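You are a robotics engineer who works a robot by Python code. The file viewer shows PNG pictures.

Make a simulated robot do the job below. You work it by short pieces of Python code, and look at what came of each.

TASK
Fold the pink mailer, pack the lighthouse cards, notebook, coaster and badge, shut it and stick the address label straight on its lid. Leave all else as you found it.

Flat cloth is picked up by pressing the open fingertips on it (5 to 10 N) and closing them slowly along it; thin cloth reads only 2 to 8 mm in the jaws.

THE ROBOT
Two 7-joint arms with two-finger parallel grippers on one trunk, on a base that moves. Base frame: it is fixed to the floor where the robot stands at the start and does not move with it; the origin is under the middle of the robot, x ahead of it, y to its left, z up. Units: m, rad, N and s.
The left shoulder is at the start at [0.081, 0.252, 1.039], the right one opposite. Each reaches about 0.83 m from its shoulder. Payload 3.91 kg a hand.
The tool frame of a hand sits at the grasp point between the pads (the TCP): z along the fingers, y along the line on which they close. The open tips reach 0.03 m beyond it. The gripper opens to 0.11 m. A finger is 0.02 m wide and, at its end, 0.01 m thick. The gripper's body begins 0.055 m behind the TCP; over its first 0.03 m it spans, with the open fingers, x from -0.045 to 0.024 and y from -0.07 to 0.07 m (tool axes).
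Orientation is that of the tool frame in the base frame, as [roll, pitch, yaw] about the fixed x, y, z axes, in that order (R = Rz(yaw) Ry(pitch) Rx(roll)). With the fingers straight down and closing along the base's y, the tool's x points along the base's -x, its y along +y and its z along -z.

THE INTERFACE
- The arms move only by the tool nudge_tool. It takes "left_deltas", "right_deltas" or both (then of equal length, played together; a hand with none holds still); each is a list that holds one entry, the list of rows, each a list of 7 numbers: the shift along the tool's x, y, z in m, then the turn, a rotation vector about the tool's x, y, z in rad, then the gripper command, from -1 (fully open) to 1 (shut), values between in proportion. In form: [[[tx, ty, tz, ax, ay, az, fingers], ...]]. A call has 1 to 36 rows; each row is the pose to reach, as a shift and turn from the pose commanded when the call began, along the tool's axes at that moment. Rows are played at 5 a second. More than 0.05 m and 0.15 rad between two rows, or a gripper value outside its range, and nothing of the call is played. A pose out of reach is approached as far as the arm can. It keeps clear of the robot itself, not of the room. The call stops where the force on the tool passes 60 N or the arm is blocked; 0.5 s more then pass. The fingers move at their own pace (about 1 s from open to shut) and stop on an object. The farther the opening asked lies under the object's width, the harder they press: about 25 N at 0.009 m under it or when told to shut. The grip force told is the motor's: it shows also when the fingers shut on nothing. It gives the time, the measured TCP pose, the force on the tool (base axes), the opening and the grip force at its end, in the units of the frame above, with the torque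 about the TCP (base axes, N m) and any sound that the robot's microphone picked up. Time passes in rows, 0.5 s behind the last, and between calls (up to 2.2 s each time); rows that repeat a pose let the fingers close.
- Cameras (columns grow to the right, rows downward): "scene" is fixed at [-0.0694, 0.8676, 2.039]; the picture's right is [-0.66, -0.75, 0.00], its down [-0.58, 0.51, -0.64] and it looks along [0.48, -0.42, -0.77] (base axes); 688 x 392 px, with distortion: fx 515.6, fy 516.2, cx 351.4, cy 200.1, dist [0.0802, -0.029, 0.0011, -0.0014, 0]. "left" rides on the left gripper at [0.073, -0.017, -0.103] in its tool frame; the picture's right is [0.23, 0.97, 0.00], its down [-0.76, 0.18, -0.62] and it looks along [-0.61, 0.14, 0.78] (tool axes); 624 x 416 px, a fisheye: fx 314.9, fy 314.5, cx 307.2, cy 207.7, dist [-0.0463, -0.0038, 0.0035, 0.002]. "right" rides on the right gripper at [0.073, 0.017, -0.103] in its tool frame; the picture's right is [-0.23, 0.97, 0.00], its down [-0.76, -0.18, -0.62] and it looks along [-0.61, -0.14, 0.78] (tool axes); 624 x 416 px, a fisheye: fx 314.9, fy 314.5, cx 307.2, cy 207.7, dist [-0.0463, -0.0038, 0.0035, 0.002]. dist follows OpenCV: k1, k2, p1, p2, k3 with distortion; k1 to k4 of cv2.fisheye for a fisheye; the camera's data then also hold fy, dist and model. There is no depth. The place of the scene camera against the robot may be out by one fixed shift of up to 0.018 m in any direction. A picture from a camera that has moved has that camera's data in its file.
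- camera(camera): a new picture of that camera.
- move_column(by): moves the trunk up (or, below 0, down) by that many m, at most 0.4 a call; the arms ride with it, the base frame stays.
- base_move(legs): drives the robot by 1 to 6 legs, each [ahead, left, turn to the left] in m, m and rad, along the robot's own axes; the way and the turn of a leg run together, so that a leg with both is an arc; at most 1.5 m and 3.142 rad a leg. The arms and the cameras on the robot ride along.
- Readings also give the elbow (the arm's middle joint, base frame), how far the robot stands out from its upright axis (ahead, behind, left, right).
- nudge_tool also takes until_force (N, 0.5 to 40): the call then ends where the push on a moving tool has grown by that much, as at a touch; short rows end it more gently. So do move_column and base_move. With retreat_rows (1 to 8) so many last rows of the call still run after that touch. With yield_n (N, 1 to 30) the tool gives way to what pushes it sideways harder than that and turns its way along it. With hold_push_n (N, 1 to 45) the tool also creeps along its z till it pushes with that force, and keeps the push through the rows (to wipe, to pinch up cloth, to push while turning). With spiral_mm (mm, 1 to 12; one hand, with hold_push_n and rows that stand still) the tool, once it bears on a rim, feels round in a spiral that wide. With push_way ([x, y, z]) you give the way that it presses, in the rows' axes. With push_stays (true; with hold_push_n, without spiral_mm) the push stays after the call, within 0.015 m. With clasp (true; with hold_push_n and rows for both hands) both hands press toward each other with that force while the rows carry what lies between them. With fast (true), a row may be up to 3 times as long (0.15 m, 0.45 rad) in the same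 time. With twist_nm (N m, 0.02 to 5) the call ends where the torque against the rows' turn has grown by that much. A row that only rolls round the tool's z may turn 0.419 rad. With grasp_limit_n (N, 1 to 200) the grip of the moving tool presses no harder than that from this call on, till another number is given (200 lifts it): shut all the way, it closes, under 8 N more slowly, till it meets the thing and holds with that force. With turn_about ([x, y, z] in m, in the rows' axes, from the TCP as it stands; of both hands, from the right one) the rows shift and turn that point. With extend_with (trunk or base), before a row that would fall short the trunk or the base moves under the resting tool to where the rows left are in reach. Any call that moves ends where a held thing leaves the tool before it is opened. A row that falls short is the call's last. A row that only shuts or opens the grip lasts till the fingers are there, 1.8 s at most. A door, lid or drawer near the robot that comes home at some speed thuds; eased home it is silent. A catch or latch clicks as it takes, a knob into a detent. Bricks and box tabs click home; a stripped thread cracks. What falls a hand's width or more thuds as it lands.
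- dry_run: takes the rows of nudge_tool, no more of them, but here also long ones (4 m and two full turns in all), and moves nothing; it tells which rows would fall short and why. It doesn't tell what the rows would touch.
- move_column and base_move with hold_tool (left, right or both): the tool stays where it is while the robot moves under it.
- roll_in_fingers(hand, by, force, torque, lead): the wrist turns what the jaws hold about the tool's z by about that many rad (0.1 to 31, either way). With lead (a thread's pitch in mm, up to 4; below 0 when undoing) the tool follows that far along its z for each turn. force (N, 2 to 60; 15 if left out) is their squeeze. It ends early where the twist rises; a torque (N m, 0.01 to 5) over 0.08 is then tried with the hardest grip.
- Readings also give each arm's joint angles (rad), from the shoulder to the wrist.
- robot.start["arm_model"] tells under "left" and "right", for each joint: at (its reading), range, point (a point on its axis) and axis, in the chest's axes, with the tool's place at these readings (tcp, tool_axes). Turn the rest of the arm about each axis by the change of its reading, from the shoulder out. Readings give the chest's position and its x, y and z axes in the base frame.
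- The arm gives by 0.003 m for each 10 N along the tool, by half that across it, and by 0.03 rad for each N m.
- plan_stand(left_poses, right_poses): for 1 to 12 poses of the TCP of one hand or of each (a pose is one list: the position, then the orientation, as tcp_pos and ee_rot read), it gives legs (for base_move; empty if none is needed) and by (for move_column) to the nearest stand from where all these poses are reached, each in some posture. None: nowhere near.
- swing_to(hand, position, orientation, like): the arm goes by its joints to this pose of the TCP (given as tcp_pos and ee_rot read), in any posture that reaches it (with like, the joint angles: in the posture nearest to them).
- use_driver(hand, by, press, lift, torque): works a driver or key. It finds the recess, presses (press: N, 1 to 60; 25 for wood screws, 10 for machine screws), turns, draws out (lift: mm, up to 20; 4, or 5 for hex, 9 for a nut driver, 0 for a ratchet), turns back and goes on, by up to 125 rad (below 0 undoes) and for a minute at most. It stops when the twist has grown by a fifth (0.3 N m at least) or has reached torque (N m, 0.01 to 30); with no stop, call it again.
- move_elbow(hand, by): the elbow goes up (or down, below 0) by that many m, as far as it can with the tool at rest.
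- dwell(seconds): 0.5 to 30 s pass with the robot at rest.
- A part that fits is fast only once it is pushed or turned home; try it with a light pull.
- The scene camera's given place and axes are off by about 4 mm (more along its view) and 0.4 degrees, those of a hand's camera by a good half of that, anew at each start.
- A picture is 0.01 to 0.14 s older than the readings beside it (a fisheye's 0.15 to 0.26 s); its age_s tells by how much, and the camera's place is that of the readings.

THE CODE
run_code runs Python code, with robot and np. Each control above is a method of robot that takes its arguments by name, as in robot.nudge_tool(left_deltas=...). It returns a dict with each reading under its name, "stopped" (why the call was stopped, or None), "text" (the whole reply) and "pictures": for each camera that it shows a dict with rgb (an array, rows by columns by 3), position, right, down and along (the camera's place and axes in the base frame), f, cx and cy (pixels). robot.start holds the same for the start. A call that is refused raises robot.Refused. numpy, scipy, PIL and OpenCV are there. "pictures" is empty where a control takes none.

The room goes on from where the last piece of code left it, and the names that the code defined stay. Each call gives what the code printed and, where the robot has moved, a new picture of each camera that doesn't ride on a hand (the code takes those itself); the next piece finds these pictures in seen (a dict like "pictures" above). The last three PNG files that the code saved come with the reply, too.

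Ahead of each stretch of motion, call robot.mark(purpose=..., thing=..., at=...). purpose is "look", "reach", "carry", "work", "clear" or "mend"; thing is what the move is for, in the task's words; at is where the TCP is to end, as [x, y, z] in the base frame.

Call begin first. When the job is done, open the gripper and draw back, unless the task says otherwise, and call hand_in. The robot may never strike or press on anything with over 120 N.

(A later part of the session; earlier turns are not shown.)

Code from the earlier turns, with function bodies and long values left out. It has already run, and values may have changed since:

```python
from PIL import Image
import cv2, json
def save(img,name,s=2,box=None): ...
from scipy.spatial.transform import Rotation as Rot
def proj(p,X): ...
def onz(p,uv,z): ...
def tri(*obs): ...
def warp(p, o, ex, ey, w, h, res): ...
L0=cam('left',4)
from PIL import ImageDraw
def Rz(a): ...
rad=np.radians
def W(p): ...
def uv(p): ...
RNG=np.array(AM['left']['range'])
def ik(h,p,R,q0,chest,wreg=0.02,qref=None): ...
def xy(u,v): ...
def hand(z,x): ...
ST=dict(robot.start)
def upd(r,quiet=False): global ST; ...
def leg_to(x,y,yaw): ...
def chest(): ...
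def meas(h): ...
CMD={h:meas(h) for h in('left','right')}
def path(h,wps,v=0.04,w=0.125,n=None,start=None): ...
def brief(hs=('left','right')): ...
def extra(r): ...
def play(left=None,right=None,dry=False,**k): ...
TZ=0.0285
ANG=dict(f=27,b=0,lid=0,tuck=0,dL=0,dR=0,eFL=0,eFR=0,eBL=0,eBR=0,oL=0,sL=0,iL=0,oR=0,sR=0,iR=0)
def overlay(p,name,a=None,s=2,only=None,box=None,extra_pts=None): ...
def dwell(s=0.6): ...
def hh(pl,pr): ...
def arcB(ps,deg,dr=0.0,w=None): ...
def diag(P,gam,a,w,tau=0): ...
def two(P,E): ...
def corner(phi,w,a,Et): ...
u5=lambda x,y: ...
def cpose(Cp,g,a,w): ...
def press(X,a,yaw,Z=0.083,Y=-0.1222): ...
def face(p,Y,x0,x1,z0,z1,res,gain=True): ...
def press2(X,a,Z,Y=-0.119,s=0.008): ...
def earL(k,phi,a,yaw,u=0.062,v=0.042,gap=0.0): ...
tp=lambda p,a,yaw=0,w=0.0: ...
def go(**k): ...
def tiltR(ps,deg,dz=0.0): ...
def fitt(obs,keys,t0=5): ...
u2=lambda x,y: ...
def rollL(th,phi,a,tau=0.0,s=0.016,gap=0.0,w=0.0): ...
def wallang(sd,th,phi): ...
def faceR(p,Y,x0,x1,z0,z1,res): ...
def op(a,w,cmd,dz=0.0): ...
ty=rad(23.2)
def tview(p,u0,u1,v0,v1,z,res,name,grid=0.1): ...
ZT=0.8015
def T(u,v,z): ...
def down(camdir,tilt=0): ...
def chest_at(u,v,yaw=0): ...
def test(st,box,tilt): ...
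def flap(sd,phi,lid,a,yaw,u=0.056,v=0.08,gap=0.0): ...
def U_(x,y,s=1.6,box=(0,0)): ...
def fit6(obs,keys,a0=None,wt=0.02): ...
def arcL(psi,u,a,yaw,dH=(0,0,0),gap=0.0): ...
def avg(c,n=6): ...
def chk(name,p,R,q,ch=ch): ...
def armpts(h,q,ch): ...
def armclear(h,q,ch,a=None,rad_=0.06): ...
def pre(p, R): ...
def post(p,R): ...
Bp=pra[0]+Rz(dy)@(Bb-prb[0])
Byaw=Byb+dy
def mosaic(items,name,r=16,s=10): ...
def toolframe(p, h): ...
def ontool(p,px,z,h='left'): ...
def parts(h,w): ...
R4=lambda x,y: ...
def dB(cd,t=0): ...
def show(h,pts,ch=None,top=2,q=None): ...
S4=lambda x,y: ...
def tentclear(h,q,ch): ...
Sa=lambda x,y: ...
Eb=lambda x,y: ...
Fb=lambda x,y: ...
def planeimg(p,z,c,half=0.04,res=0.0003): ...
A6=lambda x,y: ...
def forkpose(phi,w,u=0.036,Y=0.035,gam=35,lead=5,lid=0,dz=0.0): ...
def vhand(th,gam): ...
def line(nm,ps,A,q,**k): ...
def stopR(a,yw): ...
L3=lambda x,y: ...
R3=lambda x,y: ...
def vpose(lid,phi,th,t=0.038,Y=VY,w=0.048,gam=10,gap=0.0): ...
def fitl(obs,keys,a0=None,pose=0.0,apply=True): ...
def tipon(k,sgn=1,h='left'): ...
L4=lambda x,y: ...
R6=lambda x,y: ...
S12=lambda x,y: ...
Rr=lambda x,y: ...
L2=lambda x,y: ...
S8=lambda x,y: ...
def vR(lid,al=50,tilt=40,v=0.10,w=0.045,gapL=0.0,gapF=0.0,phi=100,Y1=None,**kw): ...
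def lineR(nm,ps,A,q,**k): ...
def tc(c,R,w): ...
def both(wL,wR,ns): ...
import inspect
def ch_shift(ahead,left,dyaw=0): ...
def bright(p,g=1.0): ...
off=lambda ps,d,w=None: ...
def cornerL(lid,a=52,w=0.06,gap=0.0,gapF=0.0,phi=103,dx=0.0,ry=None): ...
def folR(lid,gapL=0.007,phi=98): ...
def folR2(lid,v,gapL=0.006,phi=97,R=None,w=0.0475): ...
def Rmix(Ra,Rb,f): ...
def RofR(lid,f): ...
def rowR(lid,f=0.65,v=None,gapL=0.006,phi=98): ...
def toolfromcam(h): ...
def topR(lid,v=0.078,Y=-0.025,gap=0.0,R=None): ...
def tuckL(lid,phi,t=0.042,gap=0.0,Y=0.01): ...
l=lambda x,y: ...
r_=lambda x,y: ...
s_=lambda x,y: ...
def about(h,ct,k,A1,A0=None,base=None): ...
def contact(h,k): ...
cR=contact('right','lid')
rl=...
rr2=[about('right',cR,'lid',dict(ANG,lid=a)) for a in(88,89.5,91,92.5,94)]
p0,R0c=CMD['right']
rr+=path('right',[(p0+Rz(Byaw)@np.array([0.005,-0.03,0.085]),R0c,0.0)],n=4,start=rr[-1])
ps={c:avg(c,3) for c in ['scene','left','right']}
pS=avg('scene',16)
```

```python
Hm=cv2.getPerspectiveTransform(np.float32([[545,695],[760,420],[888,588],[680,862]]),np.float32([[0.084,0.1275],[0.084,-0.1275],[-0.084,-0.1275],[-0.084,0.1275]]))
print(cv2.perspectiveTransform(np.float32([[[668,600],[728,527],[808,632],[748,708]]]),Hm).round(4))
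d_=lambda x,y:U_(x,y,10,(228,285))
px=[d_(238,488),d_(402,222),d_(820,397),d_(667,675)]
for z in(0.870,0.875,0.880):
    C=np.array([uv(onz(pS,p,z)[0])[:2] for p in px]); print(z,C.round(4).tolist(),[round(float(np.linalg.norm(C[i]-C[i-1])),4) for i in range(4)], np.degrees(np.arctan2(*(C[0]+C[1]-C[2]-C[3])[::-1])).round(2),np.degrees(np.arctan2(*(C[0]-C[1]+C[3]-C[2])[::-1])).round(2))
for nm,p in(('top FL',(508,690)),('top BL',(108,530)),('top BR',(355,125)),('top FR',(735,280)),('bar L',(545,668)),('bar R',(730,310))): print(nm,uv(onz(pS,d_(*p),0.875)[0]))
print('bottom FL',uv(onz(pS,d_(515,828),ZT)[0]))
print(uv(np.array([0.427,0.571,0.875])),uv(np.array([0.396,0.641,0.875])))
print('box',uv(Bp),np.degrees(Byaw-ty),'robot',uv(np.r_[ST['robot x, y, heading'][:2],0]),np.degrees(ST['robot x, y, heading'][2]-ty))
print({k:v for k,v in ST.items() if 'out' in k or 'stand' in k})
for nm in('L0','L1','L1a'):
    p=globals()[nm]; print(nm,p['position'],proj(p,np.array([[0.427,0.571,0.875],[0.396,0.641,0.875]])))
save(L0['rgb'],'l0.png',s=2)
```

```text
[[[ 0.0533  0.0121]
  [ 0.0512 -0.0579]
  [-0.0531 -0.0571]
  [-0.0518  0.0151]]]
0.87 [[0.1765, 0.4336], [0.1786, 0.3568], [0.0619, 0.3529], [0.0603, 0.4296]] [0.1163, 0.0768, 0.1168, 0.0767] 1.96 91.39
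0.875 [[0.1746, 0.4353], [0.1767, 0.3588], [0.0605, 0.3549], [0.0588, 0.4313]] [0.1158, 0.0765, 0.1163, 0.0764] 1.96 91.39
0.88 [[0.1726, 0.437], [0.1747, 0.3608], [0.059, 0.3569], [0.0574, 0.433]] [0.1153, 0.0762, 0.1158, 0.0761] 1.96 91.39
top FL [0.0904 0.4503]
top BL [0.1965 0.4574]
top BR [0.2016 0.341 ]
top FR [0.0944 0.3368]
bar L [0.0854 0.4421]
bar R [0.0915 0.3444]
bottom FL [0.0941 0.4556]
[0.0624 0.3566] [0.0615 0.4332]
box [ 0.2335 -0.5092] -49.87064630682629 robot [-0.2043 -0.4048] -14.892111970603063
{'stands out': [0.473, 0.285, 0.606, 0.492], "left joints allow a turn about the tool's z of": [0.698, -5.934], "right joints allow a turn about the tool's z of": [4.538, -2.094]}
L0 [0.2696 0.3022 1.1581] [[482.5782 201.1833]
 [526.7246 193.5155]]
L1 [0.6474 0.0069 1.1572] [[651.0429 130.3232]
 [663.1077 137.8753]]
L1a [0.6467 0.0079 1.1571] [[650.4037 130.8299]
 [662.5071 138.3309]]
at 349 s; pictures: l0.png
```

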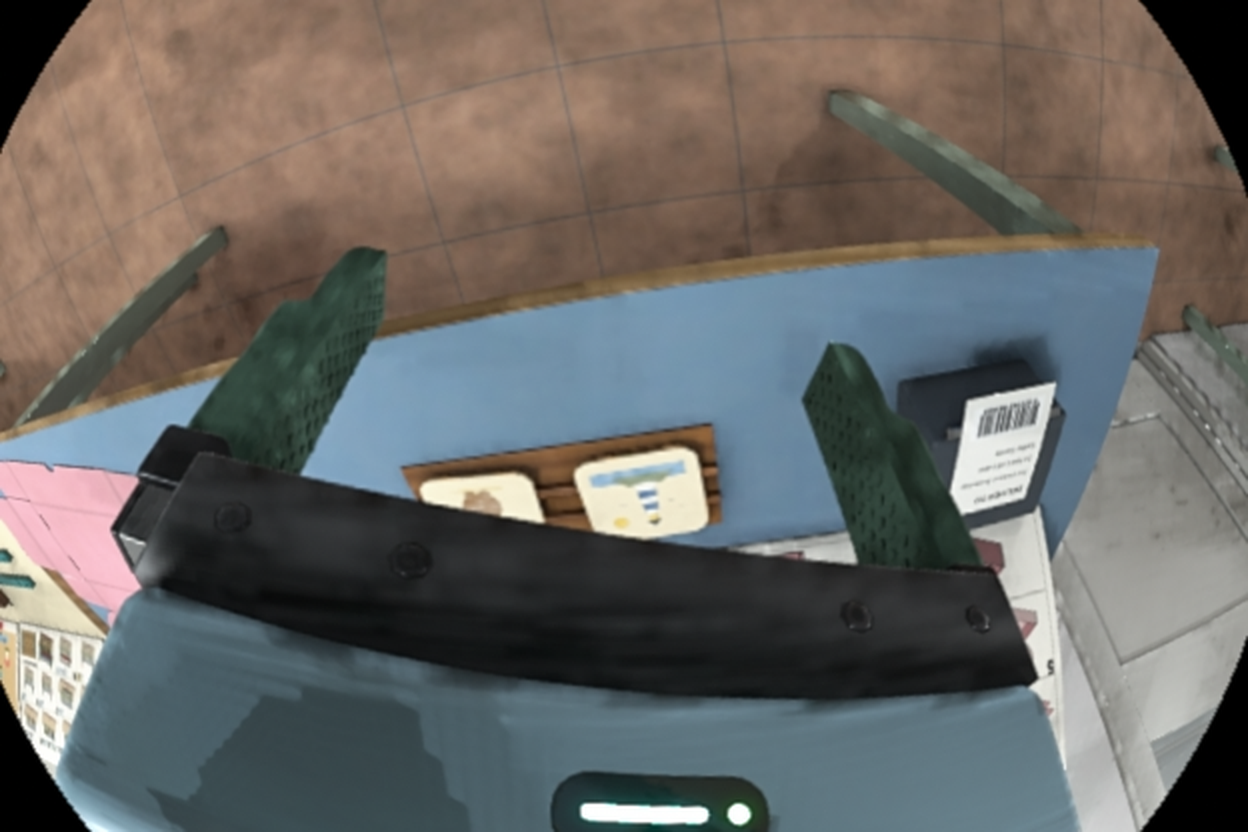

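```python
def flat(az,tilt):   # world azimuth az (rad), fingers tilted down by tilt (deg), closing line upright, camera on the right
    t=rad(tilt); return Rz(az)@hand([np.cos(t),0,-np.sin(t)],[0,-1,0])
LAB=dict(u=0.0605,v=0.394,z=0.0735,yaw=1.7)
def pickpose(depth=0.02,w=0.03,dz=0.0,tilt=0):
    az=ty+rad(LAB['yaw']); R=flat(az,tilt); tipw=T(LAB['u'],LAB['v'],LAB['z']+dz)+depth*np.array([np.cos(az),np.sin(az),0]); return (tipw-R[:,2]*TZ,R,w)
def placepose(tilt=18,dz=0.0,dx=0.0):
    R=flat(Byaw,tilt); far=W([0.0575+dx,-0.022,0.080+dz]); return (far-R[:,2]*(0.095+TZ),R,0.0)
print(RNG if not isinstance(RNG,dict) else RNG['left'])
RpR=hand([0.0,0.45,-0.89],[-1,0,0])
pressR=[tc([x,-0.022,0.08],RpR,0) for x in(0.04,-0.05)]
qL0=np.array(ST['left_joint angles']); qR0=np.array(ST['right_joint angles'])
def follow(h,q,a,b,ch,n=5):
    for f in np.linspace(0,1,n+1)[1:]: q,e,el=ik(h,a[0]+(b[0]-a[0])*f,Rmix(a[1],b[1],f),q,ch)
    return q,e,el
def carried(h,ch):
    c,Rc=chest(); p,R=meas(h); M=ch[1]@Rc.T; return ch[0]+M@(p-c),M@R
res=[]
for u in(-0.42,-0.35,-0.28):
  for v in(-0.15,-0.05,0.05):
    for yw in(-35,-20,-5):
        ch=chest_at(u,v,yw); pk=pickpose(-0.04)
        q1,e1,el1=follow('left',qL0,carried('left',ch),pk,ch,6); q2,e2,el2=follow('left',q1,pk,placepose(),ch,6)
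        q3,e3,_=follow('right',qR0,carried('right',ch),pressR[0],ch,3)
        print(u,v,yw,'pick',q1.round(2),'%.0f'%(e1*1000),'place',q2.round(2),'%.0f'%(e2*1000),'R j4 %.2f %.0f'%(q3[3],e3*1000))
```

```text
[[-1.1519  2.9671]
 [-0.4014  2.5656]
 [-2.5656  2.5656]
 [ 0.0349  2.5133]
 [-2.8623  2.8623]
 [-2.0071  2.0071]
 [-3.002   3.002 ]]
-0.42 -0.15 -35 pick [ 1.86  2.54 -2.54  1.78 -1.82 -1.04 -1.5 ] 22 place [ 2.    0.42 -2.05  1.6  -0.03 -0.87 -2.76] 0 R j4 0.36 87
-0.42 -0.15 -20 pick [ 2.41  2.54 -2.24  2.   -0.65 -0.05 -2.97] 98 place [ 1.97  0.04 -2.04  1.26  0.01 -0.66 -2.79] 0 R j4 0.06 15
-0.42 -0.15 -5 pick [ 2.82  2.54 -2.49  1.96 -0.9   0.12 -2.97] 29 place [ 1.51 -0.35 -1.2   0.76 -2.83  0.4  -0.98] 18 R j4 0.98 0
-0.42 -0.05 -35 pick [ 1.79  2.54 -2.54  2.12 -1.63 -1.   -1.84] 41 place [ 1.95  0.12 -2.02  1.17  0.1  -0.73 -2.81] 0 R j4 0.06 123
-0.42 -0.05 -20 pick [ 2.22  2.54 -2.54  2.17 -1.74 -0.59 -2.02] 17 place [ 1.84 -0.35 -2.02  0.59  0.2  -0.4  -2.97] 0 R j4 0.06 54
-0.42 -0.05 -5 pick [ 1.57  1.62 -2.24  2.15 -1.25 -1.24 -2.19] 0 place [ 1.78 -0.37 -1.84  0.82 -0.08 -0.37 -2.97] 84 R j4 0.50 0
-0.42 0.05 -35 pick [ 1.23  1.71 -2.54  2.33 -1.22 -1.98 -2.09] 20 place [ 1.83 -0.37 -2.34  0.27  0.59 -0.32 -2.97] 9 R j4 0.36 171
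-0.42 0.05 -20 pick [ 2.55  2.54 -2.54  2.12 -2.83 -0.13 -1.02] 134 place [ 1.76 -0.37 -1.79  0.51 -2.79  0.38 -0.09] 110 R j4 0.36 106
-0.42 0.05 -5 pick [ 2.62  2.54 -2.54  2.41 -2.83  0.17 -1.04] 107 place [ 1.73 -0.37 -1.78  0.73 -2.83  0.37 -0.28] 200 R j4 0.11 48
-0.35 -0.15 -35 pick [ 1.66  2.54 -2.54  1.85 -1.79 -1.12 -1.45] 71 place [ 1.94  0.4  -1.98  1.77 -0.02 -1.09 -2.83] 0 R j4 0.06 16
-0.35 -0.15 -20 pick [ 2.03  2.54 -2.53  1.91 -2.06 -0.87 -1.54] 0 place [ 1.86  0.07 -1.88  1.48  0.   -0.89 -2.96] 0 R j4 1.00 0
-0.35 -0.15 -5 pick [ 2.58  2.54 -2.39  2.08 -0.8   0.08 -2.97] 62 place [ 1.87 -0.28 -1.94  1.15  0.05 -0.65 -2.96] 0 R j4 1.40 0
-0.35 -0.05 -35 pick [ 1.57  2.54 -2.54  2.19 -1.65 -1.11 -1.76] 84 place [ 1.84  0.14 -1.83  1.36  0.04 -0.96 -2.97] 0 R j4 0.45 58
-0.35 -0.05 -20 pick [ 1.94  2.54 -2.54  2.22 -1.84 -0.79 -1.88] 36 place [ 1.85 -0.27 -1.93  0.96  0.12 -0.7  -2.97] 0 R j4 0.54 0
-0.35 -0.05 -5 pick [ 1.7   1.75 -2.54  2.22 -1.43 -1.31 -2.18] 0 place [ 1.78 -0.37 -1.86  0.99 -0.06 -0.54 -2.97] 67 R j4 1.11 0
-0.35 0.05 -35 pick [-1.1   1.2  -0.31  2.29 -1.55 -1.97 -2.25] 0 place [ 1.85 -0.26 -1.97  0.68  0.23 -0.66 -2.97] 0 R j4 0.17 98
-0.35 0.05 -20 pick [ 0.91  1.5  -2.17  2.37 -1.39 -1.98 -2.37] 0 place [ 1.8  -0.37 -1.87  0.76  0.04 -0.55 -2.97] 70 R j4 0.06 46
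-0.35 0.05 -5 pick [ 2.47  2.54 -2.54  2.4  -2.83  0.01 -1.05] 106 place [ 1.63 -0.37 -1.72  0.9  -0.29 -0.43 -2.97] 163 R j4 0.50 0
-0.28 -0.15 -35 pick [ 1.5   2.54 -2.54  1.91 -1.77 -1.18 -1.42] 124 place [ 2.42 -0.13 -2.54  1.89 -2.83  1.22  1.  ] 14 R j4 0.99 0
-0.28 -0.15 -20 pick [ 1.81  2.54 -2.54  1.92 -2.06 -1.04 -1.48] 31 place [ 2.4  -0.37 -2.47  1.64 -2.83  1.    0.94] 15 R j4 1.41 0
-0.28 -0.15 -5 pick [ 2.38  2.54 -2.3   2.16 -0.73  0.04 -2.97] 104 place [ 1.85 -0.28 -1.92  1.38  0.03 -0.87 -2.97] 0 R j4 1.71 0
-0.28 -0.05 -35 pick [ 1.39  2.54 -2.54  2.24 -1.67 -1.19 -1.7 ] 134 place [ 2.48  2.54 -2.54  2.48 -2.83 -0.16 -1.09] 567 R j4 0.45 0
-0.28 -0.05 -20 pick [ 1.7   2.54 -2.54  2.24 -1.91 -0.96 -1.76] 65 place [ 2.07 -0.37 -2.18  1.19 -2.83  0.87  0.44] 11 R j4 1.13 0
-0.28 -0.05 -5 pick [ 2.1   2.54 -2.54  2.29 -2.12 -0.54 -1.75] 39 place [ 1.76 -0.37 -1.87  1.17 -0.07 -0.71 -2.97] 62 R j4 1.45 0
-0.28 0.05 -35 pick [-1.06  1.   -0.47  2.23 -1.78 -1.95 -2.28] 0 place [ 1.83 -0.26 -1.89  0.9   0.17 -0.88 -2.97] 0 R j4 0.06 53
-0.28 0.05 -20 pick [ 1.67  2.54 -2.54  2.48 -1.8  -0.85 -2.01] 105 place [ 1.78 -0.37 -1.85  0.94  0.02 -0.72 -2.97] 66 R j4 0.54 0
-0.28 0.05 -5 pick [ 1.31  1.37 -2.53  2.41 -1.48 -1.86 -2.52] 0 place [ 1.69 -0.37 -1.79  1.12 -0.18 -0.6  -2.97] 152 R j4 1.05 0
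at 349 s; pictures: none, as the robot has not moved
```

```python
print(np.round(robot.start['left_joint angles'],2),qL0.round(2))
def follow2(h,q,a,b,ch,n=8,qref=None):
    worst=0
    for f in np.linspace(0,1,n+1)[1:]:
        q,e,el=ik(h,a[0]+(b[0]-a[0])*f,Rmix(a[1],b[1],f),q,ch,qref=qref); worst=max(worst,e)
    return q,worst,el
qmid=np.array([0.6,0.5,-0.3,1.7,-1.0,0,-1.0])
for st_ in((-0.50,0.10,0),(-0.48,0.0,0),(-0.47,0.0,10),(-0.52,0.05,-10),(-0.45,-0.05,10)):
    ch=chest_at(*st_); pk=pickpose(-0.04)
    for qref in(None,qmid):
        q1,e1,el1=follow2('left',qL0,carried('left',ch),pk,ch,qref=qref); q1b,e1b,_=follow2('left',q1,pk,pickpose(0.02),ch,2,qref)
        c,Rc=ch; ch2=chest_at(-0.33,-0.28,-25); M=ch2[1]@Rc.T; up=pickpose(-0.03,dz=0.09); q1c,_,_=follow2('left',q1b,pickpose(0.02),up,ch,3,qref)
        car=(ch2[0]+M@(up[0]-c),M@up[1])
        q2,e2,el2=follow2('left',q1c,car,placepose(),ch2,6,qref)
        print(st_,'pre',q1.round(2),'%.0f'%(e1*1000),'elb',np.r_[uv(el1)[:2],el1[2]].round(2),'place',q2.round(2),'%.0f'%(e2*1000),np.r_[uv(el2)[:2],el2[2]].round(2))
```

```text
[ 0.48  2.08  0.62  2.22 -0.88  1.62 -2.29] [ 1.53  1.08 -1.17  2.14 -1.23  1.02 -2.35]
(-0.5, 0.1, 0) pre [ 0.18 -0.01  0.13  2.13 -2.83  0.3  -1.85] 0 elb [-0.5   0.35  0.82] place [ 0.49 -0.37 -0.1   2.03 -2.83  0.95 -2.2 ] 32 [-0.18 -0.21  0.84]
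(-0.5, 0.1, 0) pre [ 0.19 -0.06  0.16  2.13 -2.69  0.32 -2.02] 0 elb [-0.5   0.33  0.82] place [ 0.49 -0.37 -0.1   2.03 -2.83  0.95 -2.2 ] 32 [-0.18 -0.21  0.84]
(-0.48, 0.0, 0) pre [ 1.11  1.36 -1.54  2.09 -1.05 -1.1  -2.44] 0 elb [-0.36  0.57  1.07] place [ 1.83  0.56 -1.9   2.04 -0.15 -1.08 -2.97] 0 [ 0.16 -0.06  1.08]
(-0.48, 0.0, 0) pre [ 0.11  0.24  0.29  2.09 -2.42  0.25 -1.96] 0 elb [-0.5   0.34  0.83] place [ 0.49 -0.37 -0.1   2.03 -2.83  0.95 -2.2 ] 32 [-0.18 -0.21  0.84]
(-0.47, 0.0, 10) pre [ 0.26  0.37  0.    2.01 -2.83  0.22 -1.51] 0 elb [-0.5   0.37  0.83] place [ 0.49 -0.37 -0.1   2.03 -2.83  0.95 -2.2 ] 32 [-0.18 -0.21  0.84]
(-0.47, 0.0, 10) pre [ 0.26  0.26  0.08  2.01 -2.49  0.28 -1.93] 0 elb [-0.5   0.34  0.82] place [ 0.49 -0.37 -0.1   2.03 -2.83  0.95 -2.2 ] 32 [-0.18 -0.21  0.84]
(-0.52, 0.05, -10) pre [ 0.06  0.16  0.36  2.14 -2.83  0.23 -1.6 ] 0 elb [-0.5   0.37  0.83] place [ 0.49 -0.37 -0.1   2.03 -2.83  0.95 -2.2 ] 32 [-0.18 -0.21  0.84]
(-0.52, 0.05, -10) pre [ 0.09  0.07  0.42  2.14 -2.52  0.28 -1.97] 0 elb [-0.5   0.34  0.83] place [ 0.49 -0.37 -0.1   2.03 -2.83  0.95 -2.2 ] 32 [-0.18 -0.21  0.84]
(-0.45, -0.05, 10) pre [ 1.05  1.28 -1.37  1.99 -1.14 -0.86 -2.4 ] 0 elb [-0.41  0.53  1.05] place [ 1.82  0.56 -1.89  2.04 -0.15 -1.08 -2.97] 0 [ 0.16 -0.06  1.08]
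(-0.45, -0.05, 10) pre [ 0.2   0.44  0.12  1.99 -2.3   0.19 -1.95] 0 elb [-0.5   0.34  0.85] place [ 0.49 -0.37 -0.1   2.03 -2.83  0.95 -2.2 ] 32 [-0.18 -0.21  0.84]
at 349 s; pictures: none, as the robot has not moved
```

```python
def flat(az,tilt):   # closing line upright (tool y up), camera on the left
    t=rad(tilt); return Rz(az)@hand([np.cos(t),0,-np.sin(t)],[0,1,0])
qmid=np.array([0.6,0.6,-0.3,1.7,-0.7,0,-0.5])
for st_ in((-0.50,0.10,0),(-0.50,0.03,0),(-0.47,-0.03,10),(-0.52,0.05,-10)):
    ch=chest_at(*st_); pk=pickpose(-0.04)
    for qref in(None,qmid):
        q1,e1,el1=follow2('left',qL0,carried('left',ch),pk,ch,12,qref=qref); q1b,e1b,_=follow2('left',q1,pk,pickpose(0.02),ch,2,qref)
        c,Rc=ch; ch2=chest_at(-0.35,-0.27,-28); M=ch2[1]@Rc.T; up=pickpose(-0.03,dz=0.09); q1c,_,_=follow2('left',q1b,pickpose(0.02),up,ch,3,qref)
        car=(ch2[0]+M@(up[0]-c),M@up[1])
        q2,e2,el2=follow2('left',q1c,car,placepose(),ch2,6,qref)
        print(st_,'pre',q1.round(2),'%.0f'%(e1*1000),'elb',np.r_[uv(el1)[:2],el1[2]].round(2),'place',q2.round(2),'%.0f'%(e2*1000),np.r_[uv(el2)[:2],el2[2]].round(2))
eul=lambda p:list(map(float,np.r_[p[0],Rot.from_matrix(p[1]).as_euler('xyz')]))
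print(robot.plan_stand(left_poses=[eul(pickpose(-0.05)),eul(pickpose(0.02)),eul(pickpose(-0.03,dz=0.09))]))
```

```text
(-0.5, 0.1, 0) pre [ 2.22  0.3  -2.54  2.21 -2.83  1.95 -2.11] 149 elb [-0.12  0.43  1.18] place [ 2.5   0.03 -2.54  2.   -2.83  1.12 -2.25] 113 [ 0.09 -0.23  1.28]
(-0.5, 0.1, 0) pre [ 2.22  0.3  -2.54  2.21 -2.83  1.95 -2.11] 149 elb [-0.12  0.43  1.18] place [ 2.5   0.03 -2.54  2.   -2.83  1.12 -2.25] 113 [ 0.09 -0.23  1.28]
(-0.5, 0.03, 0) pre [ 2.48  1.22 -2.37  2.27 -2.83  1.02 -2.97] 197 elb [-0.31  0.59  1.19] place [ 2.14  0.51 -2.03  2.   -2.83  1.02 -2.97] 139 [ 0.15 -0.1   1.17]
(-0.5, 0.03, 0) pre [ 2.48  1.22 -2.37  2.27 -2.83  1.02 -2.97] 197 elb [-0.31  0.59  1.19] place [ 2.14  0.51 -2.03  2.   -2.83  1.02 -2.97] 139 [ 0.15 -0.1   1.17]
(-0.47, -0.03, 10) pre [ 2.44  1.13 -2.35  2.15 -2.83  0.79 -2.97] 197 elb [-0.35  0.54  1.19] place [ 2.14  0.51 -2.03  2.   -2.83  1.02 -2.97] 141 [ 0.15 -0.1   1.17]
(-0.47, -0.03, 10) pre [ 2.44  1.13 -2.35  2.15 -2.83  0.79 -2.97] 197 elb [-0.35  0.54  1.19] place [ 2.14  0.51 -2.03  2.   -2.83  1.02 -2.97] 141 [ 0.15 -0.1   1.17]
(-0.52, 0.05, -10) pre [-0.16  1.76  0.27  2.36 -2.83  1.08 -2.97] 200 elb [-0.29  0.6   1.19] place [-0.99  2.54  1.12  2.06 -2.83  0.96 -2.97] 142 [ 0.16 -0.07  1.17]
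(-0.52, 0.05, -10) pre [-0.16  1.76  0.27  2.36 -2.83  1.08 -2.97] 200 elb [-0.29  0.6   1.19] place [-0.99  2.54  1.12  2.06 -2.83  0.96 -2.97] 142 [ 0.16 -0.07  1.17]
{'stopped': None, 'text': 'legs: [[-0.075, 0.075, 0.0]]\nby: -0.1', 'legs': [[-0.075, 0.075, 0.0]], 'by': -0.1, 'pictures': {}}
at 349 s; pictures: scene
```

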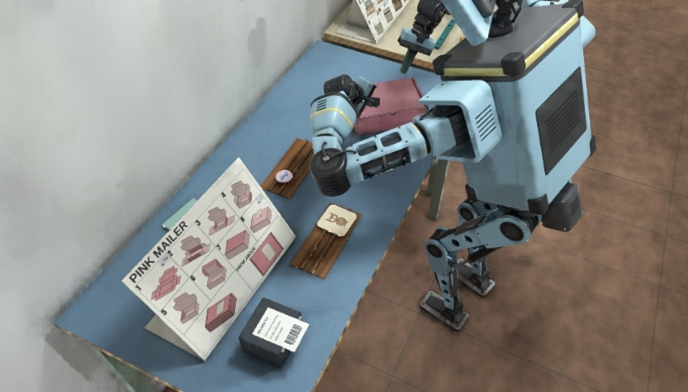

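```python
def chain(h,q,wps,ch,qref=None,n=5,show_=False):
    worst=0
    for a,b in zip(wps[:-1],wps[1:]):
        q,e,el=follow2(h,q,a,b,ch,n,qref); worst=max(worst,e)
        if show_: print('     ',q.round(2),'%.0f'%(e*1000))
    return q,worst,el
def midsL(p0,pk):
    return [(p0+(pk[0]-p0)*0.35+[0,0,0.02],Rz(ty)@hand([0.6,-0.4,-0.7],[-0.72,0.1,-0.68]),0.01),(p0+(pk[0]-p0)*0.7+[0,0,0.02],Rz(ty)@hand([0.95,-0.12,-0.3],[-0.15,0.7,-0.7]),0.02)]
for st_ in((-0.50,0.10,0),(-0.50,0.03,0),(-0.47,-0.03,10),(-0.52,0.05,-10)):
    ch=chest_at(*st_); pk=pickpose(-0.04); c0=carried('left',ch)
    for qref in(None,qmid):
        q1,e1,el1=chain('left',qL0,[c0]+midsL(c0[0],pk)+[pk],ch,qref,show_=qref is None); q1b,e1b,_=follow2('left',q1,pk,pickpose(0.02),ch,2,qref)
        c,Rc=ch; ch2=chest_at(-0.35,-0.27,-28); M=ch2[1]@Rc.T; up=pickpose(-0.03,dz=0.09); q1c,_,_=follow2('left',q1b,pickpose(0.02),up,ch,3,qref)
        car=(ch2[0]+M@(up[0]-c),M@up[1])
        q2,e2,el2=follow2('left',q1c,car,placepose(),ch2,6,qref)
        print(st_,'pre',q1.round(2),'%.0f'%(e1*1000),'elb',np.r_[uv(el1)[:2],el1[2]].round(2),'place',q2.round(2),'%.0f'%(e2*1000),np.r_[uv(el2)[:2],el2[2]].round(2))
    print('   start tcp',uv(c0[0]),c0[0][2])
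```

```text
[ 1.51  1.22 -1.27  2.47 -2.36  0.97 -2.01] 0
      [ 0.54  1.05 -0.34  2.43 -2.83  0.95 -2.97] 70
      [ 2.22  0.3  -2.54  2.21 -2.83  1.95 -2.11] 170
(-0.5, 0.1, 0) pre [ 2.22  0.3  -2.54  2.21 -2.83  1.95 -2.11] 170 elb [-0.12  0.43  1.18] place [ 2.5   0.03 -2.54  2.   -2.83  1.12 -2.25] 113 [ 0.09 -0.23  1.28]
(-0.5, 0.1, 0) pre [ 2.22  0.3  -2.54  2.21 -2.83  1.95 -2.11] 170 elb [-0.12  0.43  1.18] place [ 2.5   0.03 -2.54  2.   -2.83  1.12 -2.25] 113 [ 0.09 -0.23  1.28]
   start tcp [-0.096   0.2476] 0.9593538328769997
      [ 1.49  1.31 -1.25  2.46 -2.31  0.9  -2.09] 0
      [ 0.29  1.11 -0.11  2.4  -2.83  0.79 -2.97] 56
      [ 2.48  1.22 -2.37  2.27 -2.83  1.02 -2.97] 197
(-0.5, 0.03, 0) pre [ 2.48  1.22 -2.37  2.27 -2.83  1.02 -2.97] 197 elb [-0.31  0.59  1.19] place [ 2.14  0.51 -2.03  2.   -2.83  1.02 -2.97] 139 [ 0.15 -0.1   1.17]
(-0.5, 0.03, 0) pre [ 2.48  1.22 -2.37  2.27 -2.83  1.02 -2.97] 197 elb [-0.31  0.59  1.19] place [ 2.14  0.51 -2.03  2.   -2.83  1.02 -2.97] 139 [ 0.15 -0.1   1.17]
   start tcp [-0.096   0.1776] 0.9593538328769997
      [ 1.49  1.28 -1.22  2.36 -2.09  0.81 -2.4 ] 0
      [ 0.53  1.18 -0.39  2.29 -2.83  0.6  -2.97] 38
      [ 2.44  1.13 -2.35  2.15 -2.83  0.79 -2.97] 197
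(-0.47, -0.03, 10) pre [ 2.44  1.13 -2.35  2.15 -2.83  0.79 -2.97] 197 elb [-0.35  0.54  1.19] place [ 2.14  0.51 -2.03  2.   -2.83  1.02 -2.97] 141 [ 0.15 -0.1   1.17]
(-0.47, -0.03, 10) pre [ 2.44  1.13 -2.35  2.15 -2.83  0.79 -2.97] 197 elb [-0.35  0.54  1.19] place [ 2.14  0.51 -2.03  2.   -2.83  1.02 -2.97] 141 [ 0.15 -0.1   1.17]
   start tcp [-0.0977  0.1855] 0.9593538328769997
      [ 1.38  1.34 -1.15  2.48 -2.39  0.97 -1.94] 18
      [-0.04  1.04  0.25  2.48 -2.83  0.86 -2.97] 65
      [-1.12  1.69  1.27  2.35 -2.83  1.19 -2.97] 206
(-0.52, 0.05, -10) pre [-1.12  1.69  1.27  2.35 -2.83  1.19 -2.97] 206 elb [-0.29  0.6   1.14] place [-1.12  2.54  1.25  2.05 -2.83  1.03 -2.97] 156 [ 0.16 -0.07  1.13]
(-0.52, 0.05, -10) pre [-0.16  1.76  0.27  2.36 -2.83  1.08 -2.97] 200 elb [-0.29  0.6   1.19] place [-0.99  2.54  1.12  2.06 -2.83  0.96 -2.97] 142 [ 0.16 -0.07  1.17]
   start tcp [-0.0965  0.1252] 0.9593538328769997
at 349 s; pictures: none, as the robot has not moved
```

```python
def midsL(p0,pk):
    return [(p0+(pk[0]-p0)*0.3+[0,0,0.01],Rz(ty)@hand([0.55,-0.55,-0.62],[-0.35,-0.8,0.48]),0.01),(p0+(pk[0]-p0)*0.62+[0,0,0.01],Rz(ty)@hand([0.92,-0.22,-0.32],[0.35,0.1,0.93]),0.02)]
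for st_ in((-0.52,0.10,0),(-0.52,0.03,0),(-0.50,0.0,8),(-0.54,0.08,-8)):
    ch=chest_at(*st_); pk=pickpose(-0.04); c0=carried('left',ch)
    for qref in(None,qmid):
        q1,e1,el1=chain('left',qL0,[c0]+midsL(c0[0],pk)+[pk],ch,qref,show_=qref is None); q1b,e1b,_=follow2('left',q1,pk,pickpose(0.02),ch,2,qref)
        c,Rc=ch; ch2=chest_at(-0.35,-0.27,-28); M=ch2[1]@Rc.T; up=pickpose(-0.03,dz=0.09); q1c,_,_=follow2('left',q1b,pickpose(0.02),up,ch,3,qref)
        car=(ch2[0]+M@(up[0]-c),M@up[1])
        q2,e2,el2=follow2('left',q1c,car,placepose(),ch2,6,qref)
        print(st_,'pre',q1.round(2),'%.0f'%(e1*1000),'elb',np.r_[uv(el1)[:2],el1[2]].round(2),'place',q2.round(2),'%.0f'%(e2*1000),np.r_[uv(el2)[:2],el2[2]].round(2))
for f in np.linspace(0,1,7):
    st_=np.array([-0.204,-0.405,-15])*(1-f)+np.array([-0.52,0.05,0])*f; ch=chest_at(*st_); P=armpts('left',qL0,ch)
    print(st_.round(2),'tent %.0f'%(1000*tentclear('left',qL0,ch)),'elbow',uv(P[3]).round(2),P[3][2].round(2),'Ltcp',uv(carried('left',ch)[0]).round(2),'Rtcp',uv(carried('right',ch)[0]).round(2))
```

```text
[ 1.37  1.26 -1.18  2.41 -2.27  0.72 -0.44] 0
      [ 0.28  0.22  0.    2.4  -2.83  0.96  0.15] 0
      [ 0.3  -0.27  0.31  2.08 -2.38  0.46  0.65] 0
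(-0.52, 0.1, 0) pre [ 0.3  -0.27  0.31  2.08 -2.38  0.46  0.65] 0 elb [-0.48  0.27  0.82] place [ 0.54 -0.37 -0.03  2.   -2.83  0.95  0.94] 30 [-0.19 -0.21  0.84]
(-0.52, 0.1, 0) pre [ 0.34 -0.37  0.39  2.08 -2.29  0.55  0.48] 0 elb [-0.47  0.24  0.83] place [ 0.54 -0.37 -0.03  2.   -2.83  0.95  0.94] 30 [-0.19 -0.21  0.84]
      [ 1.38  1.33 -1.19  2.4  -2.19  0.65 -0.52] 0
      [ 0.23  0.62 -0.03  2.37 -2.83  0.79  0.52] 0
      [ 0.26  0.09  0.27  2.03 -2.44  0.34  1.04] 0
(-0.52, 0.03, 0) pre [ 0.26  0.09  0.27  2.03 -2.44  0.34  1.04] 0 elb [-0.49  0.32  0.81] place [ 0.54 -0.37 -0.03  2.   -2.83  0.95  0.94] 30 [-0.19 -0.21  0.84]
(-0.52, 0.03, 0) pre [ 0.37 -0.18  0.48  2.03 -2.18  0.58  0.56] 0 elb [-0.46  0.24  0.81] place [ 0.54 -0.37 -0.03  2.   -2.83  0.95  0.94] 30 [-0.19 -0.21  0.84]
      [ 1.44  1.29 -1.23  2.31 -1.95  0.62 -0.81] 0
      [ 0.39  0.87 -0.25  2.3  -2.83  0.66  0.72] 0
      [ 0.32  0.26  0.09  1.96 -2.54  0.28  1.26] 0
(-0.5, 0.0, 8) pre [ 0.32  0.26  0.09  1.96 -2.54  0.28  1.26] 0 elb [-0.5   0.34  0.82] place [ 0.54 -0.37 -0.03  2.   -2.83  0.95  0.94] 30 [-0.19 -0.21  0.84]
(-0.5, 0.0, 8) pre [ 0.4  -0.09  0.36  1.96 -2.15  0.57  0.59] 0 elb [-0.46  0.24  0.81] place [ 0.54 -0.37 -0.03  2.   -2.83  0.95  0.94] 30 [-0.19 -0.21  0.84]
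      [ 1.31  1.34 -1.15  2.48 -2.42  0.75 -0.24] 0
      [ 0.19  0.2   0.15  2.44 -2.83  0.95  0.16] 0
      [ 0.29 -0.21  0.49  2.1  -2.3   0.47  0.68] 0
(-0.54, 0.08, -8) pre [ 0.29 -0.21  0.49  2.1  -2.3   0.47  0.68] 0 elb [-0.48  0.27  0.82] place [ 0.54 -0.37 -0.03  2.   -2.83  0.95  0.94] 30 [-0.19 -0.21  0.84]
(-0.54, 0.08, -8) pre [ 0.36 -0.32  0.59  2.1  -2.22  0.58  0.5 ] 0 elb [-0.46  0.23  0.82] place [ 0.54 -0.37 -0.03  2.   -2.83  0.95  0.94] 30 [-0.19 -0.21  0.84]
[ -0.2  -0.4 -15. ] tent 161 elbow [0.15 0.05] 1.07 Ltcp [ 0.22 -0.37] Rtcp [ 0.19 -0.57]
[ -0.26  -0.33 -12.5 ] tent 187 elbow [0.08 0.14] 1.07 Ltcp [ 0.17 -0.27] Rtcp [ 0.14 -0.47]
[ -0.31  -0.25 -10.  ] tent 205 elbow [0.01 0.23] 1.07 Ltcp [ 0.11 -0.18] Rtcp [ 0.1  -0.38]
[-0.36 -0.18 -7.5 ] tent 227 elbow [-0.07  0.32] 1.07 Ltcp [ 0.06 -0.08] Rtcp [ 0.05 -0.29]
[-0.41 -0.1  -5.  ] tent 278 elbow [-0.14  0.41] 1.07 Ltcp [0.   0.01] Rtcp [ 0.   -0.19]
[-0.47 -0.03 -2.5 ] tent 334 elbow [-0.22  0.49] 1.07 Ltcp [-0.06  0.1 ] Rtcp [-0.05 -0.1 ]
[-0.52  0.05  0.  ] tent 390 elbow [-0.29  0.58] 1.07 Ltcp [-0.12  0.2 ] Rtcp [-0.1 -0. ]
at 349 s; pictures: none, as the robot has not moved
```

```python
def flat(az,tilt):   # closing line upright (tool y down), camera on the right, just above the label's plane
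    t=rad(tilt); return Rz(az)@hand([np.cos(t),0,-np.sin(t)],[0,-1,0])
qmid=np.array([0.6,0.6,-0.3,1.7,-1.5,0.6,-1.5])
for st_ in((-0.50,0.0,0),(-0.48,-0.10,0),(-0.45,-0.12,12),(-0.42,-0.2,15)):
    ch=chest_at(*st_); pk=pickpose(-0.04); c0=carried('left',ch)
    for qref in(None,qmid):
        q1,e1,el1=chain('left',qL0,[c0,pk],ch,qref,n=10); q1b,e1b,_=follow2('left',q1,pk,pickpose(0.02),ch,2,qref)
        print(st_,'pre',q1.round(2),'%.0f'%(e1*1000),'elb',np.r_[uv(el1)[:2],el1[2]].round(2),'pick',q1b.round(2))
        for st2 in((-0.40,-0.50,-10),(-0.40,-0.42,-15),(-0.38,-0.55,0)):
            c,Rc=ch; ch2=chest_at(*st2); M=ch2[1]@Rc.T; up=pickpose(-0.03,dz=0.09); q1c,_,_=follow2('left',q1b,pickpose(0.02),up,ch,3,qref)
            car=(ch2[0]+M@(up[0]-c),M@up[1])
            q2,e2,el2=follow2('left',q1c,car,placepose(),ch2,8,qref); q3,e3,_=follow('right',qR0,carried('right',ch2),pressR[0],ch2,3)
            print('        ',st2,'place',q2.round(2),'%.0f'%(e2*1000),np.r_[uv(el2)[:2],el2[2]].round(2),'R j4 %.2f %.0f'%(q3[3],e3*1000))
```

```text
(-0.5, 0.0, 0) pre [ 0.15  0.34  0.21  2.04 -2.79  0.21 -1.53] 0 elb [-0.5   0.37  0.84] pick [ 0.34  0.35  0.15  1.88 -2.8   0.23 -1.54]
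         (-0.4, -0.5, -10) place [ 0.78  0.49 -0.44  1.98 -2.42  0.76 -1.65] 0 [-0.15 -0.14  0.87] R j4 1.12 0
         (-0.4, -0.42, -15) place [ 0.76  0.3  -0.41  1.97 -2.65  0.84 -1.61] 0 [-0.13 -0.14  0.85] R j4 1.06 0
         (-0.38, -0.55, 0) place [ 0.9   0.5  -0.6   1.92 -2.26  0.71 -1.75] 0 [-0.17 -0.15  0.88] R j4 1.41 0
(-0.5, 0.0, 0) pre [ 0.18  0.21  0.29  2.04 -2.38  0.28 -2.03] 0 elb [-0.5   0.33  0.83] pick [ 0.37  0.23  0.24  1.88 -2.45  0.3  -1.99]
         (-0.4, -0.5, -10) place [ 0.78  0.48 -0.44  1.98 -2.42  0.76 -1.66] 0 [-0.15 -0.14  0.87] R j4 1.12 0
         (-0.4, -0.42, -15) place [ 0.77  0.33 -0.43  1.97 -2.65  0.83 -1.58] 0 [-0.13 -0.13  0.85] R j4 1.06 0
         (-0.38, -0.55, 0) place [ 0.88  0.47 -0.56  1.92 -2.25  0.73 -1.78] 0 [-0.17 -0.16  0.88] R j4 1.41 0
(-0.48, -0.1, 0) pre [ 2.03  1.45 -2.54  1.9  -1.18 -1.06 -2.06] 24 elb [-0.36  0.48  1.12] pick [ 2.02  1.29 -2.5   1.75 -1.08 -1.04 -2.  ]
         (-0.4, -0.5, -10) place [ 2.19  0.74 -2.34  1.98 -0.61 -0.59 -2.43] 0 [-0.   -0.1   1.17] R j4 1.12 0
         (-0.4, -0.42, -15) place [ 2.18  0.63 -2.32  1.97 -0.42 -0.73 -2.51] 0 [ 0.04 -0.1   1.17] R j4 1.06 0
         (-0.38, -0.55, 0) place [ 2.16  0.66 -2.29  1.92 -0.76 -0.47 -2.32] 0 [-0.04 -0.11  1.16] R j4 1.41 0
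(-0.48, -0.1, 0) pre [ 0.01  0.64  0.31  1.9  -2.    0.01 -2.01] 0 elb [-0.5   0.36  0.9 ] pick [ 0.24  0.63  0.22  1.75 -2.05  0.07 -2.01]
         (-0.4, -0.5, -10) place [ 0.78  0.48 -0.44  1.98 -2.42  0.76 -1.66] 0 [-0.15 -0.14  0.87] R j4 1.12 0
         (-0.4, -0.42, -15) place [ 0.77  0.33 -0.43  1.97 -2.65  0.83 -1.58] 0 [-0.13 -0.13  0.85] R j4 1.06 0
         (-0.38, -0.55, 0) place [ 0.88  0.47 -0.56  1.92 -2.25  0.73 -1.78] 0 [-0.17 -0.16  0.88] R j4 1.41 0
(-0.45, -0.12, 12) pre [ 0.26  0.74  0.    1.82 -1.02  0.01 -2.97] 0 elb [-0.5   0.35  0.9 ] pick [ 0.51  0.74 -0.18  1.66 -1.01 -0.02 -2.96]
         (-0.4, -0.5, -10) place [ 1.84  0.88 -1.88  1.98 -0.31 -0.45 -2.97] 0 [-0.03 -0.07  1.09] R j4 1.12 0
         (-0.4, -0.42, -15) place [ 1.86  0.77 -1.9   1.97 -0.24 -0.63 -2.97] 0 [ 0.02 -0.05  1.09] R j4 1.06 0
         (-0.38, -0.55, 0) place [ 1.85  0.79 -1.87  1.92 -0.34 -0.31 -2.97] 0 [-0.07 -0.08  1.09] R j4 1.41 0
(-0.45, -0.12, 12) pre [ 0.26  0.76 -0.02  1.82 -1.84 -0.02 -2.13] 0 elb [-0.5   0.36  0.9 ] pick [ 0.5   0.71 -0.15  1.66 -2.    0.02 -2.  ]
         (-0.4, -0.5, -10) place [ 0.78  0.48 -0.44  1.98 -2.42  0.76 -1.66] 0 [-0.15 -0.14  0.87] R j4 1.12 0
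         (-0.4, -0.42, -15) place [ 0.77  0.33 -0.43  1.97 -2.65  0.83 -1.58] 0 [-0.13 -0.13  0.85] R j4 1.06 0
         (-0.38, -0.55, 0) place [ 0.88  0.47 -0.56  1.92 -2.25  0.73 -1.78] 0 [-0.17 -0.16  0.88] R j4 1.41 0
(-0.42, -0.2, 15) pre [ 0.34  0.65  0.19  1.64 -1.07  0.35 -2.97] 0 elb [-0.48  0.26  0.88] pick [ 0.56  0.63  0.05  1.48 -1.11  0.33 -2.97]
         (-0.4, -0.5, -10) place [ 1.85  0.88 -1.89  1.98 -0.32 -0.45 -2.96] 0 [-0.03 -0.07  1.1 ] R j4 1.12 0
         (-0.4, -0.42, -15) place [ 1.86  0.77 -1.9   1.97 -0.24 -0.63 -2.97] 0 [ 0.02 -0.05  1.09] R j4 1.06 0
         (-0.38, -0.55, 0) place [ 1.85  0.79 -1.88  1.92 -0.34 -0.32 -2.96] 0 [-0.07 -0.08  1.09] R j4 1.41 0
(-0.42, -0.2, 15) pre [ 0.4   0.46  0.36  1.64 -1.4   0.55 -2.81] 0 elb [-0.45  0.21  0.85] pick [ 0.58  0.47  0.23  1.48 -1.42  0.5  -2.83]
         (-0.4, -0.5, -10) place [ 0.78  0.48 -0.44  1.98 -2.42  0.76 -1.66] 0 [-0.15 -0.14  0.87] R j4 1.12 0
         (-0.4, -0.42, -15) place [ 0.77  0.33 -0.43  1.97 -2.65  0.83 -1.58] 0 [-0.13 -0.13  0.85] R j4 1.06 0
         (-0.38, -0.55, 0) place [ 0.88  0.47 -0.56  1.92 -2.25  0.73 -1.78] 0 [-0.17 -0.16  0.88] R j4 1.41 0
at 349 s; pictures: none, as the robot has not moved
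```

```python
g=xy(-0.48,-0.03); leg=leg_to(g[0],g[1],ty); print(leg)
robot.mark(purpose='reach',thing='address label',at=list(map(float,pickpose(0.02)[0])))
r=upd(robot.base_move(legs=[leg]),True); extra(r); print(r['stopped'],ST['robot x, y, heading'],uv(np.r_[ST['robot x, y, heading'][:2],0]),np.degrees(ST['robot x, y, heading'][2]-ty))
for h in('left','right'): CMD[h]=meas(h)
pk=pickpose(-0.045,w=0.035)
rl=path('left',[pk],v=0.04,w=0.125); print(len(rl)); play(left=rl,dry=True)
for p_ in rl[::2]: print(uv(p_[0]).round(3),(p_[0][2]-ZT).round(3),hh(p_,(*CMD['right'],0)))
```

```text
[-0.32284918968574716, 0.3368456409842101, 0.25991638646268445]
  >> stops so far: 1, the hardest at 67 N
None [0.0874, 0.005, 0.408] [-0.4727 -0.0298] 0.17667804133758533
15
15 rows: every row is in reach
[-0.066  0.138] 0.161 hands tip-/tip+ 170
[-0.058  0.174] 0.148 hands tip-/tip+ 203
[-0.051  0.211] 0.136 hands tip-/tip+ 239
[-0.043  0.247] 0.123 hands tip-/tip+ 278
[-0.036  0.283] 0.111 hands tip-/tip+ 319
[-0.028  0.319] 0.098 hands cam/tip+ 329
[-0.02   0.356] 0.086 hands cam/tip+ 341
[-0.013  0.392] 0.074 hands cam/tip+ 356
at 353 s; pictures: scene
```

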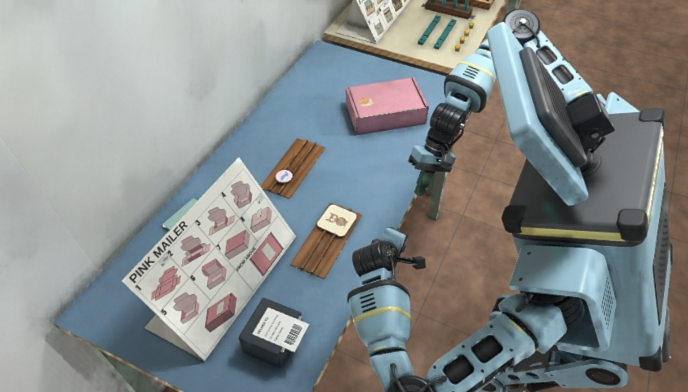

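```python
go(left=rl+[rl[-1]])
ps={c:avg(c,4) for c in ['scene','left']}
def labpts(L=LAB,ln=0.115,wd=0.076):
    az=ty+rad(L['yaw']); e=np.array([np.cos(az),np.sin(az),0]); s=np.array([-np.sin(az),np.cos(az),0]); o=T(L['u'],L['v'],L['z'])
    return np.array([o+s*wd/2,o-s*wd/2,o+e*ln-s*wd/2,o+e*ln+s*wd/2])
def drawpoly(p,P,name,s=2,box=None):
    im=Image.fromarray(p['rgb'].astype(np.uint8)); box=box or (0,0,im.width,im.height); im=im.crop(box); im=im.resize((int(im.width*s),int(im.height*s)),Image.LANCZOS); d=ImageDraw.Draw(im,'RGBA')
    for Q in P:
        for i in range(len(Q)):
            q=(proj(p,np.linspace(Q[i],Q[(i+1)%len(Q)],14))-box[:2]+.5)*s-.5; d.line([tuple(x) for x in q],fill=(255,0,0,200),width=1)
    im.save(name)
drawpoly(ps['left'],[labpts()],'l.png'); drawpoly(ps['scene'],[labpts()],'s.png',s=6,box=(228,270,400,392))
print(uv(meas('left')[0]),meas('left')[0][2]-ZT)
```

```text
>> left joints allow a turn about the tool's z of: [0.698, -5.411]
  >> stops so far: 1, the hardest at 67 N
t 356.9 stopped None
left tcpB [-0.8502  0.3912  0.073 ] zB [0.622 0.783 0.003] F_B [-0.4  0.1  0.2] T_B [0.02 0.01 0.02] w 0.0349 gf 0.1 q [ 0.86  1.4  -1.32  2.04 -1.14 -1.04 -2.35] elb z 1.0772 err mm [-2.5 -1.  -0.5]
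[-0.0153  0.3931] 0.07300000000000006
at 357 s; pictures: scene, l.png, s.png
```

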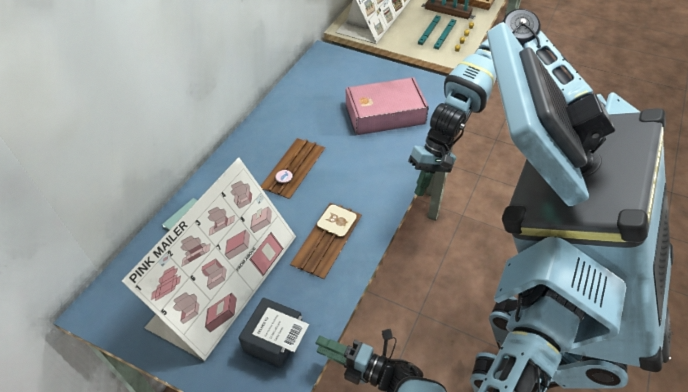

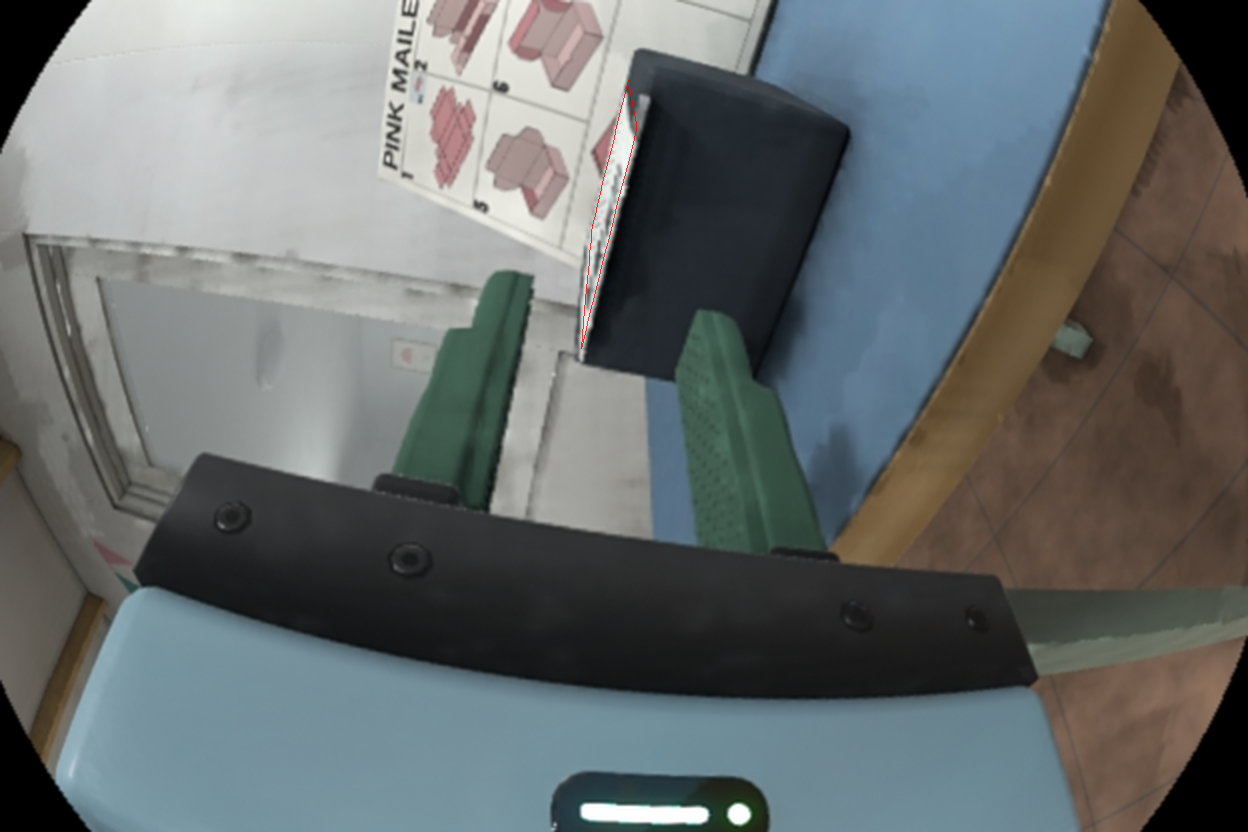

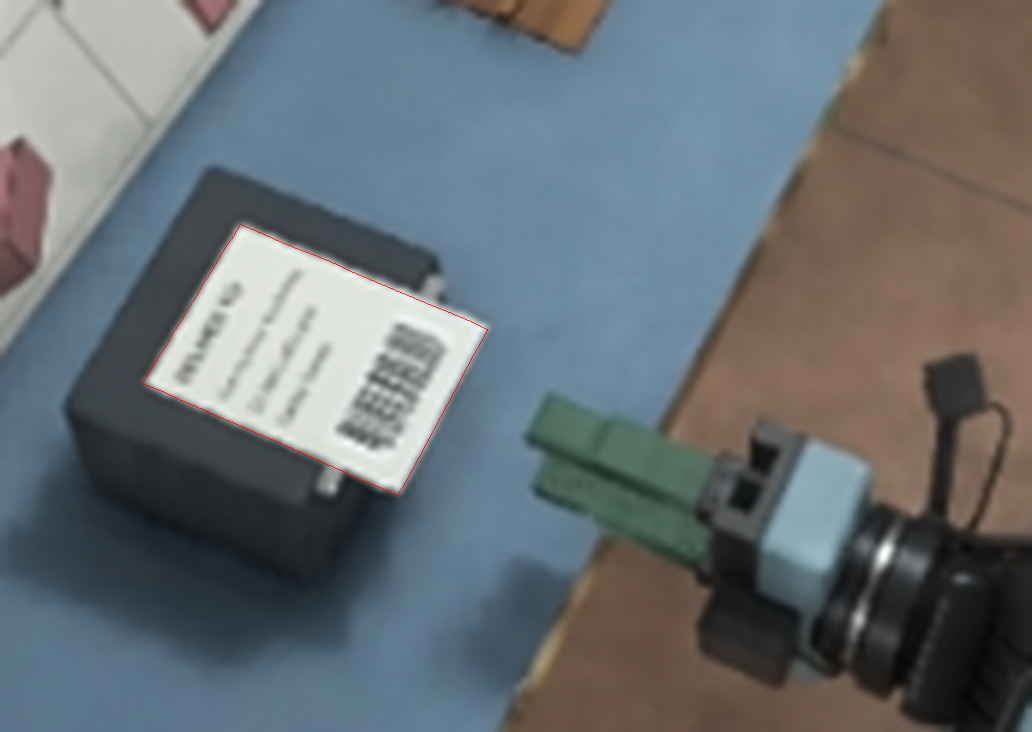

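```python
pl=avg('left',12); pS=avg('scene',10)
save(bright(pl,0.8),'l.png',s=6,box=(255,15,435,200))
drawpoly(pl,[labpts()],'l2.png',s=6,box=(255,15,435,200))
def fingerpolys(h,w=None):
    p,R=meas(h); w=ST[h+'_width'] if w is None else w; out=[]
    for sg in(1,-1):
        for y in(w/2,w/2+0.009): out.append(np.array([p+R@np.array([x,sg*y,z]) for x,z in((-.0095,TZ),(.0095,TZ),(.0095,0.01),(-.0095,0.01))]))
    return out
drawpoly(pS,fingerpolys('left')+[labpts()],'s.png',s=10,box=(270,300,360,380))
```

```text
at 357 s; pictures: l.png, l2.png, s.png
```

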